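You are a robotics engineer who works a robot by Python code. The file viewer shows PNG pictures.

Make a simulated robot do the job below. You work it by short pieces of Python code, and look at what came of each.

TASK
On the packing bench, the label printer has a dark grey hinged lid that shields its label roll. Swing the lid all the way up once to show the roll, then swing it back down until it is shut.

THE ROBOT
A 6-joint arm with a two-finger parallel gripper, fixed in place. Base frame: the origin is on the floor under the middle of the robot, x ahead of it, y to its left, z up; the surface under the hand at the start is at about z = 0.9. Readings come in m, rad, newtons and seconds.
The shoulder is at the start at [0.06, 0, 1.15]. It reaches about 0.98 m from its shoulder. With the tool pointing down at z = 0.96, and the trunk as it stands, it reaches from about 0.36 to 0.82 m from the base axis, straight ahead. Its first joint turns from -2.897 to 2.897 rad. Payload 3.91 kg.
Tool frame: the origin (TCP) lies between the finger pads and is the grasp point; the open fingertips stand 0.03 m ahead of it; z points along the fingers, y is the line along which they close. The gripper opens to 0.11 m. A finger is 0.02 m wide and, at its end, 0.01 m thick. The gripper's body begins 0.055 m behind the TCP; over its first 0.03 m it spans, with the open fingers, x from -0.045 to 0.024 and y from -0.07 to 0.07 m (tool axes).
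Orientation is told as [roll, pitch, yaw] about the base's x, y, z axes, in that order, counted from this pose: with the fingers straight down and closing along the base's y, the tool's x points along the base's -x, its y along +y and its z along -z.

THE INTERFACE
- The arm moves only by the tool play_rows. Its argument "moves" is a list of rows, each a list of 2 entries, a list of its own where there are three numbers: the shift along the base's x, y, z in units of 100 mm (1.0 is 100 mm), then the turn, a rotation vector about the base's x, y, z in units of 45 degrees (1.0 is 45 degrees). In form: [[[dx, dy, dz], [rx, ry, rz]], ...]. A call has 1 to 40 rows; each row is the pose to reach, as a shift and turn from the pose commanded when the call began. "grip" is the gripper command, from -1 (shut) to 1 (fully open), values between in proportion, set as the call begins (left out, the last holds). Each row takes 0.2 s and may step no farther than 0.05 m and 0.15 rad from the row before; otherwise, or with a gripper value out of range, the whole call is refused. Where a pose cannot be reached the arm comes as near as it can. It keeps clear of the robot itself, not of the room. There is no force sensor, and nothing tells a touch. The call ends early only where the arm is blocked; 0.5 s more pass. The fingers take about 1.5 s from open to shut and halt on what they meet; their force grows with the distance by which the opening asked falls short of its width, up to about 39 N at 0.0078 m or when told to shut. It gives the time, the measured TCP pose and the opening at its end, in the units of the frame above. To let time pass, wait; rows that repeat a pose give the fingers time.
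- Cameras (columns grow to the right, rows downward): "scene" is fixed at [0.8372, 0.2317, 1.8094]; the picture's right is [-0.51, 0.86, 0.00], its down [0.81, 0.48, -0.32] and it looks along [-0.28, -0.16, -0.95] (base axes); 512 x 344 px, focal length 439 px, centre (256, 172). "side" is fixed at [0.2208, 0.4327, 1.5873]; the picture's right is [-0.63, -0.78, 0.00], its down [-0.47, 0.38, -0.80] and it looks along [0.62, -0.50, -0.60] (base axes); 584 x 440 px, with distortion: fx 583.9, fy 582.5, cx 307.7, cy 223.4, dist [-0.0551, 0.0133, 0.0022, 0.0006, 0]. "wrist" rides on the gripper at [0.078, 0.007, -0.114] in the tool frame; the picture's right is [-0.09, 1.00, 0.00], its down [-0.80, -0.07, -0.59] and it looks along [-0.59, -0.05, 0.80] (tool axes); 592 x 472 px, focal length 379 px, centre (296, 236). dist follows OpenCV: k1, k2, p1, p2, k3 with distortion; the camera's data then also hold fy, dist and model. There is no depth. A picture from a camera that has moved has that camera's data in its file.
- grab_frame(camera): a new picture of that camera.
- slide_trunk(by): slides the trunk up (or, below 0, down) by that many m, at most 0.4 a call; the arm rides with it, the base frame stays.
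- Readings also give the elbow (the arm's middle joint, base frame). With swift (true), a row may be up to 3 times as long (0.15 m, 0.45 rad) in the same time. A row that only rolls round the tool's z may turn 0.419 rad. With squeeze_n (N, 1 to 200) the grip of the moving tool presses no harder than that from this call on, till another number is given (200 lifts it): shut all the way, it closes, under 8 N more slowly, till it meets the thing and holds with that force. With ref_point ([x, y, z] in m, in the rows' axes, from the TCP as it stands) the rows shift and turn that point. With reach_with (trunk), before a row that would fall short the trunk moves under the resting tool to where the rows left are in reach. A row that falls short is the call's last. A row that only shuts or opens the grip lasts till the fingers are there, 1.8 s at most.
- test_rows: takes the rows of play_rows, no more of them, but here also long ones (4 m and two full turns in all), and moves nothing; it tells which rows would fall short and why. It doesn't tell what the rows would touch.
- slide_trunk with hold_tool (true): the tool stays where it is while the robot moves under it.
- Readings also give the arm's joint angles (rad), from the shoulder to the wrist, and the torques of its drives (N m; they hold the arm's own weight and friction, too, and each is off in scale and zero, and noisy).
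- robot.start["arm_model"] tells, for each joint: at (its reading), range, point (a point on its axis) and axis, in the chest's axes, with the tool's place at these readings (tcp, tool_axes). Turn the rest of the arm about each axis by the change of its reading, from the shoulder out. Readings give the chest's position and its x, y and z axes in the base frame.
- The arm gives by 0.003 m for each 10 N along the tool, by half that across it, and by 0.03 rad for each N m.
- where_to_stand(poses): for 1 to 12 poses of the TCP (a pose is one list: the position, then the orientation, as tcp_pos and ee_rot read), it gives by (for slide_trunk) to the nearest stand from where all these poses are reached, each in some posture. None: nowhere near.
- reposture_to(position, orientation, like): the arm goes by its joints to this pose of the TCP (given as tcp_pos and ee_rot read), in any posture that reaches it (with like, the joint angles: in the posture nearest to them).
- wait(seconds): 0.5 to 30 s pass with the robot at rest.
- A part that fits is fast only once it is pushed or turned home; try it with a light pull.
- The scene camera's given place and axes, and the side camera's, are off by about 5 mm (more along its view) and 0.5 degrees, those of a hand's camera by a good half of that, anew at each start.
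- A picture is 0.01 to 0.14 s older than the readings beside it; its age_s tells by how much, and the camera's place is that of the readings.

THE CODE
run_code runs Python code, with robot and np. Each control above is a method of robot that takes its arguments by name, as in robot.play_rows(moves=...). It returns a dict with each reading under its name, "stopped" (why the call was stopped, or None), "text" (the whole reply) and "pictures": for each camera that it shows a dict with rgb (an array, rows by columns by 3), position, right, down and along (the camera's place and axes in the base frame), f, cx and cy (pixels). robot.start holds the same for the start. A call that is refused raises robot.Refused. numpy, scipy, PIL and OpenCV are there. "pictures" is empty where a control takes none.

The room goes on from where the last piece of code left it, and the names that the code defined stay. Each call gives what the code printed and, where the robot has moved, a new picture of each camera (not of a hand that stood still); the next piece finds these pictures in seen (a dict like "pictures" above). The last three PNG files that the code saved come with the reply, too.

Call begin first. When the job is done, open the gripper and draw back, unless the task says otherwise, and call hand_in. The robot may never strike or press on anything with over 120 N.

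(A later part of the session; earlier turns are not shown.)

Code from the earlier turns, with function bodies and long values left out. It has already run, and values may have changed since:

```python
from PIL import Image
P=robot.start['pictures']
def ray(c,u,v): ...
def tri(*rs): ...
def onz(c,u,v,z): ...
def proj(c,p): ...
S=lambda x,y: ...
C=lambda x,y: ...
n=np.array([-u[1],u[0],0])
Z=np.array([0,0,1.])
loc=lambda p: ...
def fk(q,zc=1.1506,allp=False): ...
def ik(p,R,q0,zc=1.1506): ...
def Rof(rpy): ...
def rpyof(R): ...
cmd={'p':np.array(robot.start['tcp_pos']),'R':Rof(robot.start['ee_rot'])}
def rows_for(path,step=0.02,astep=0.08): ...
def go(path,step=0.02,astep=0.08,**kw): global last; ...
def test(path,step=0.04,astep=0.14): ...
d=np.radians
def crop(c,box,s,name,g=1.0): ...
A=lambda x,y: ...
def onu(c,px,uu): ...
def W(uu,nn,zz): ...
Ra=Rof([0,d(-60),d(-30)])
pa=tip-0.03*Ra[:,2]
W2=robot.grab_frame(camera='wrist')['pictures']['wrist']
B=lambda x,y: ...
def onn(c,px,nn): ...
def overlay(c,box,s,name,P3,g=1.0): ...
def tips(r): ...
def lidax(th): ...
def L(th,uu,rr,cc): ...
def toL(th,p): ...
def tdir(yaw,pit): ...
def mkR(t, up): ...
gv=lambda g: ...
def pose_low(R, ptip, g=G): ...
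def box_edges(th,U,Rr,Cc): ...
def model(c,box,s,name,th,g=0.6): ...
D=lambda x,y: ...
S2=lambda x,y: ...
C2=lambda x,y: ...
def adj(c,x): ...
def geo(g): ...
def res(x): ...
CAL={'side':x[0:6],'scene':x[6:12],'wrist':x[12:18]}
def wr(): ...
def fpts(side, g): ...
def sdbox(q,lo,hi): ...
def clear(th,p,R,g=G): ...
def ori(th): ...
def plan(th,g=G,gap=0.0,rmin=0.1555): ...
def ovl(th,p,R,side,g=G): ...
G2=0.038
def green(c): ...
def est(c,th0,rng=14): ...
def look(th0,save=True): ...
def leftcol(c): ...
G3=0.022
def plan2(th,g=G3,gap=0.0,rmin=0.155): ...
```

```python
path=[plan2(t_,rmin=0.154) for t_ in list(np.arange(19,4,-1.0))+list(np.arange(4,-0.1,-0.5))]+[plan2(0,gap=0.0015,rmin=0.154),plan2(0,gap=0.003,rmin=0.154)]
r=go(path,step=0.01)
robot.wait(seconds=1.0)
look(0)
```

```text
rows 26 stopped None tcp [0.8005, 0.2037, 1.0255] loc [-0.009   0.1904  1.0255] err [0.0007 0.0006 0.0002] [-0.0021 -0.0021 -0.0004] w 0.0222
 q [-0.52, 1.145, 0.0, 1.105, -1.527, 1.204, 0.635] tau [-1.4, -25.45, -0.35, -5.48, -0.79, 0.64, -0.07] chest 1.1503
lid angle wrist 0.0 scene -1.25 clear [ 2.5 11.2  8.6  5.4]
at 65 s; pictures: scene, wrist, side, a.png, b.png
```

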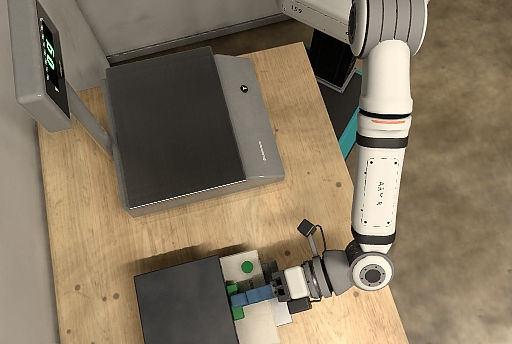

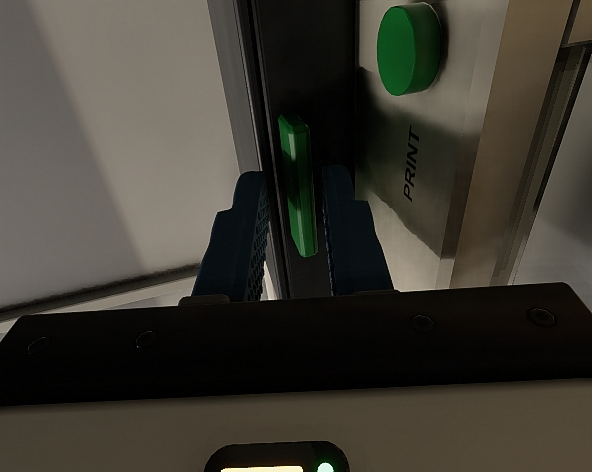

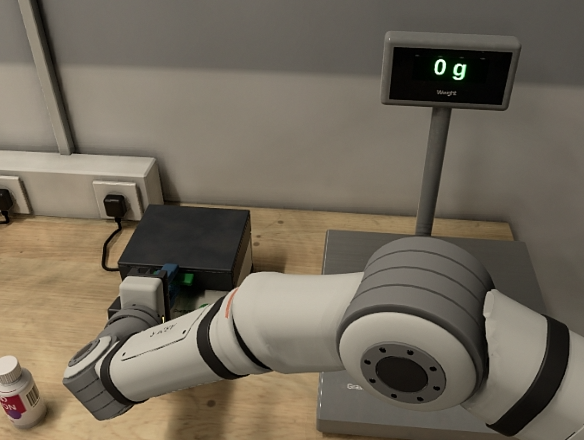

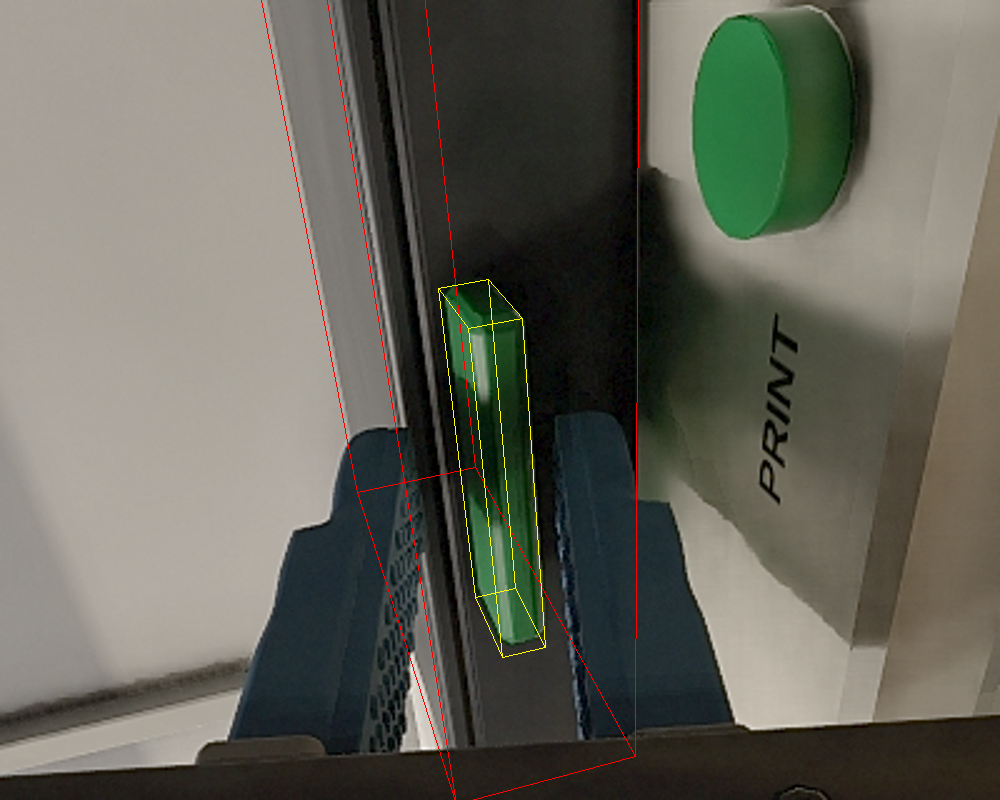

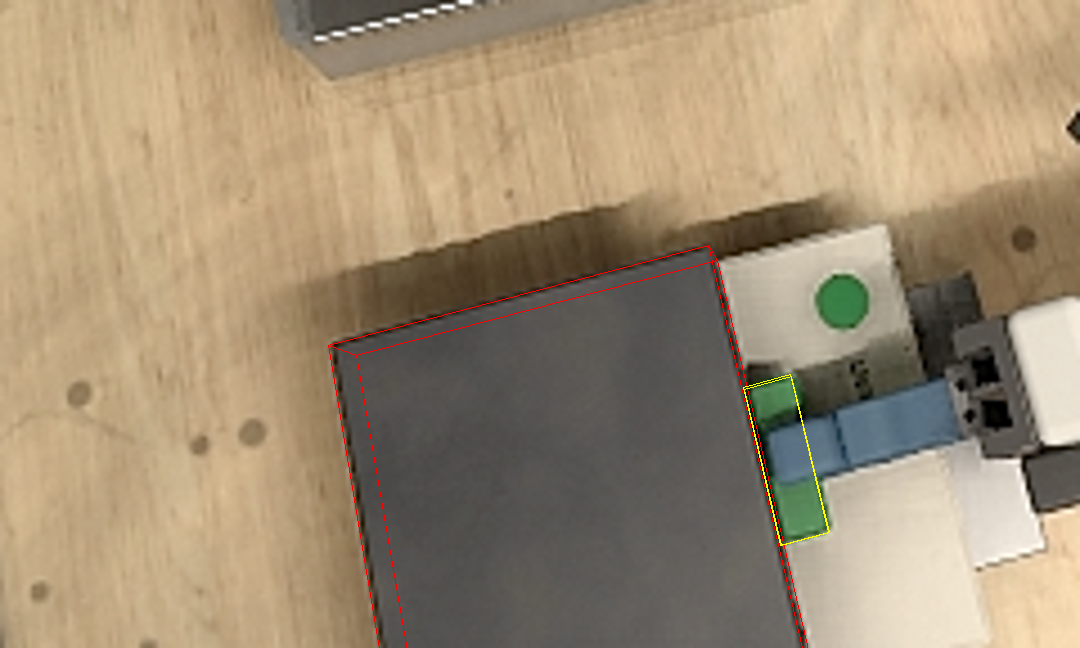

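```python
p=cmd['p'].copy();Rc=cmd['R']
r=go([(p+0.035*n,Rc),(p+0.045*n+0.07*Z,Rc)],step=0.008)
r=go([(pa+0.02*Z,Ra)])
r=go([(pa,Ra)]*2,grip=1.0,step=0.005)
robot.wait(seconds=1.5)
W9=robot.grab_frame(camera='wrist')['pictures']['wrist']
print(est(adj(W2,CAL['wrist']),0,5),est(adj(W9,CAL['wrist']),0,5))
a=np.vstack([W2['rgb'][0:170,60:440],W9['rgb'][0:170,60:440]]);a=(255*(a/255.)**0.6).astype(np.uint8)
Image.fromarray(a).resize((1140,1020),Image.BICUBIC).save('a.png')
```

```text
rows 14 stopped None tcp [0.7689, 0.2358, 1.0941] loc [-0.0085  0.2354  1.0941] err [ 0.001   0.001  -0.0012] [-0.0007 -0.0007 -0.0004] w 0.0222
 q [-0.585, 1.005, 0.0, 1.187, -1.468, 1.258, 0.578] tau [-1.43, -24.22, -0.37, -5.47, -0.89, 0.57, -0.04] chest 1.1502
rows 19 stopped None tcp [0.771, 0.2231, 1.1034] loc [-0.0161  0.225   1.1034] err [ 0.0005  0.0003 -0.0016] [-0.0045 -0.0018 -0.0026] w 0.0222
 q [-0.511, 0.82, 0.0, 1.386, -1.386, 0.862, 1.99] tau [-1.02, -23.11, -0.37, -5.7, -0.52, 0.42, -0.05] chest 1.1502
rows 5 stopped None tcp [0.7716, 0.2238, 1.0837] loc [-0.0151  0.2251  1.0837] err [ 0.0011  0.001  -0.0013] [-0.0045 -0.0018 -0.0026] w 0.1096
 q [-0.511, 0.85, 0.0, 1.389, -1.414, 0.857, 2.032] tau [-1.22, -23.63, -0.25, -5.42, -0.54, 0.39, -0.02] chest 1.1502
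0.0 -0.5
at 76 s; pictures: scene, wrist, side, a.png
```

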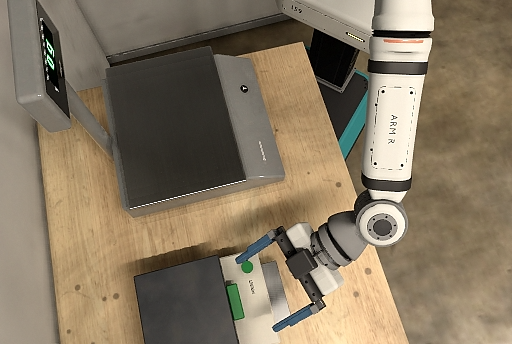

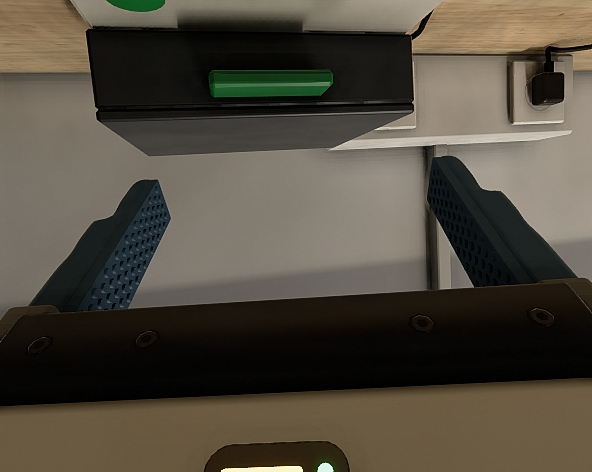

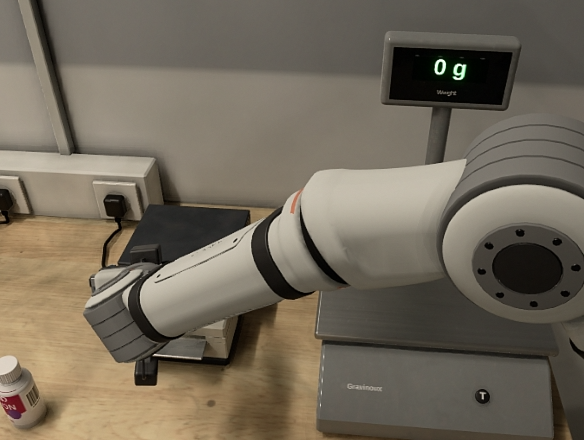

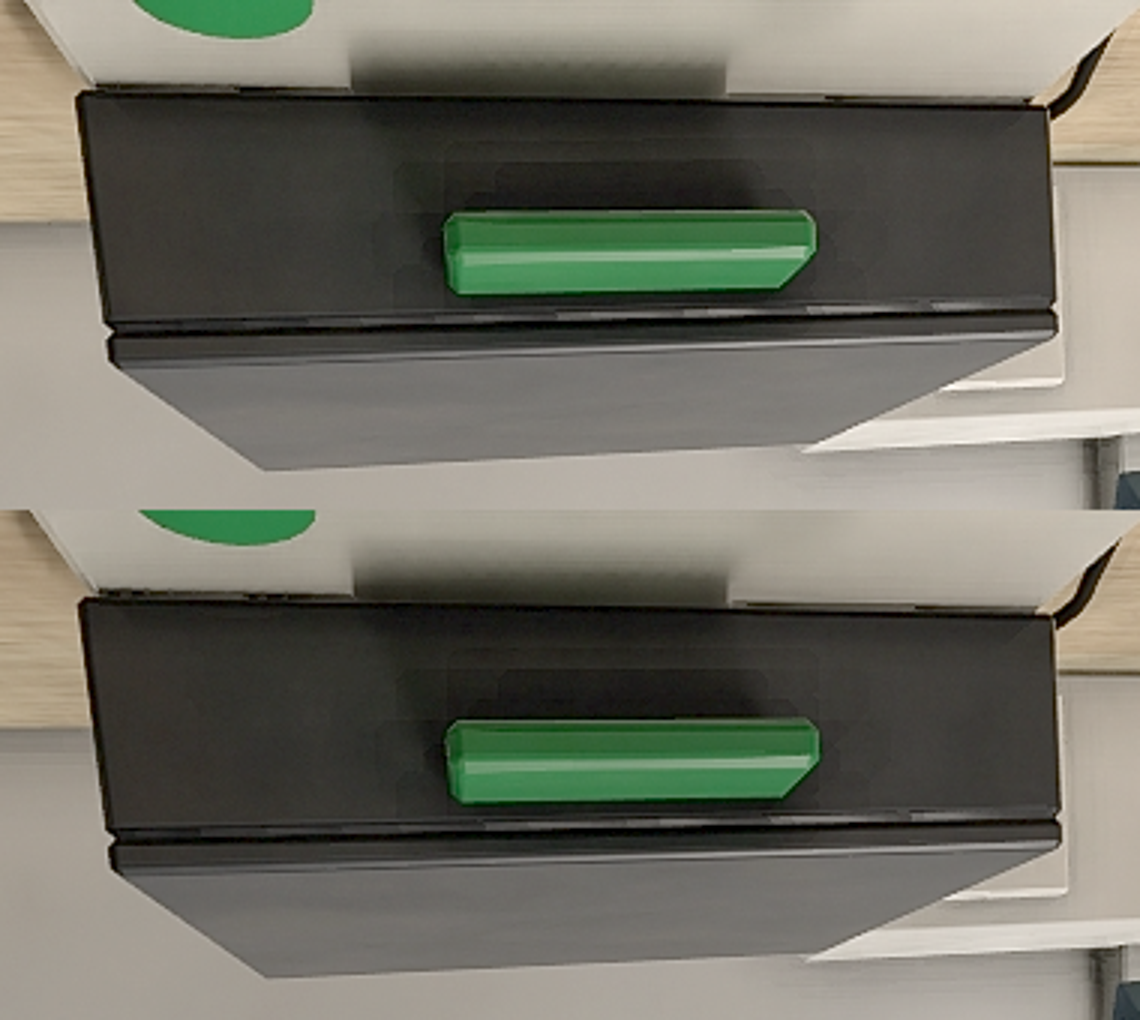

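```python
path=[(np.array([0.70,0.19,1.18]),Rof([0,d(-40),d(-10)])),(np.array([0.50,0.04,1.22]),Rof([0,0,0]))]
test(path);r=go(path)
s=robot.grab_frame(camera='side')['pictures']['side']['rgb']
a=np.hstack([P['side']['rgb'][170:440,0:300],s[170:440,0:300]])
Image.fromarray(a).resize((1500,675),Image.BICUBIC).save('a.png')
```

```text
every row is in reach
rows 20 stopped None tcp [0.4991, 0.0405, 1.2209] loc [-0.3372  0.2893  1.2209] err [-0.0009  0.0005  0.0009] [ 0.004 -0.005  0.001] w 0.1096
 q [-0.089, 0.126, 0.0, 1.866, 0.005, 1.145, 0.087] tau [-1.78, -11.57, -0.41, -5.6, 0.15, 0.11, 0.02] chest 1.1502
at 80 s; pictures: scene, wrist, side, a.png
```

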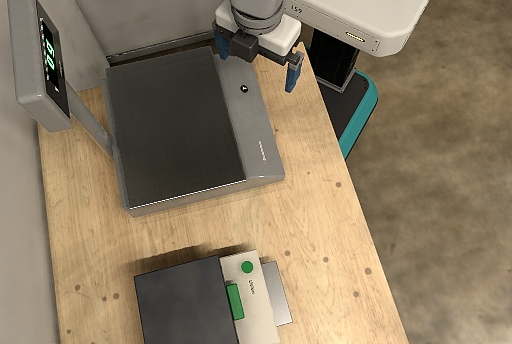

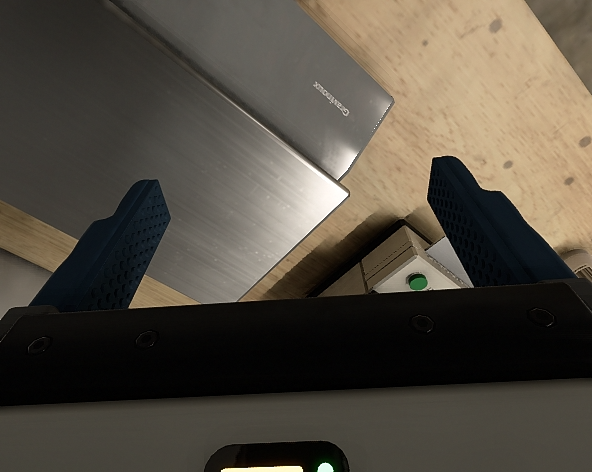

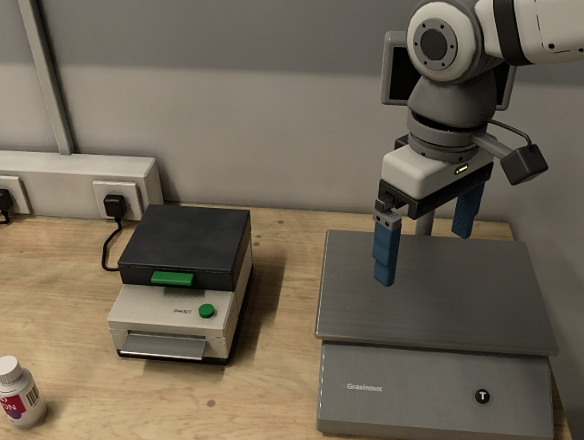

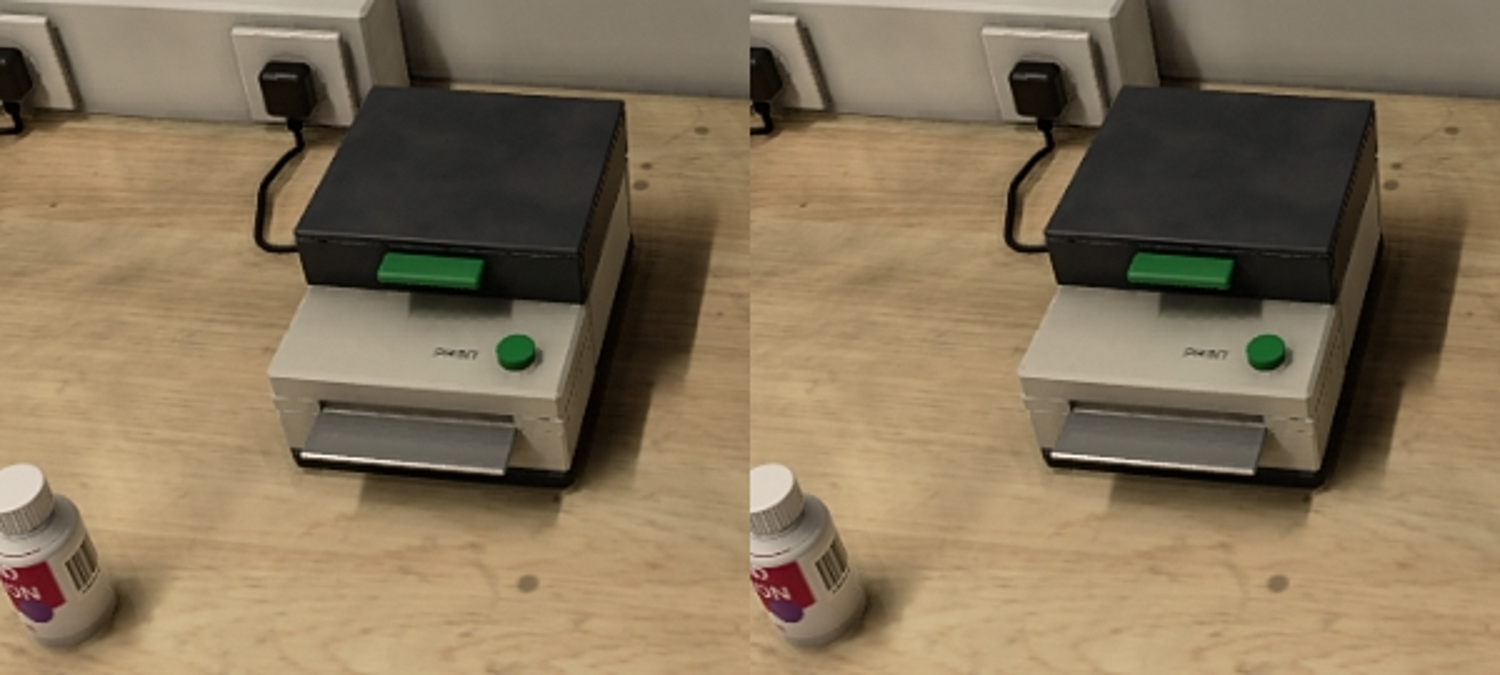

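Request:
hand_in()

```text
Handed in.
```

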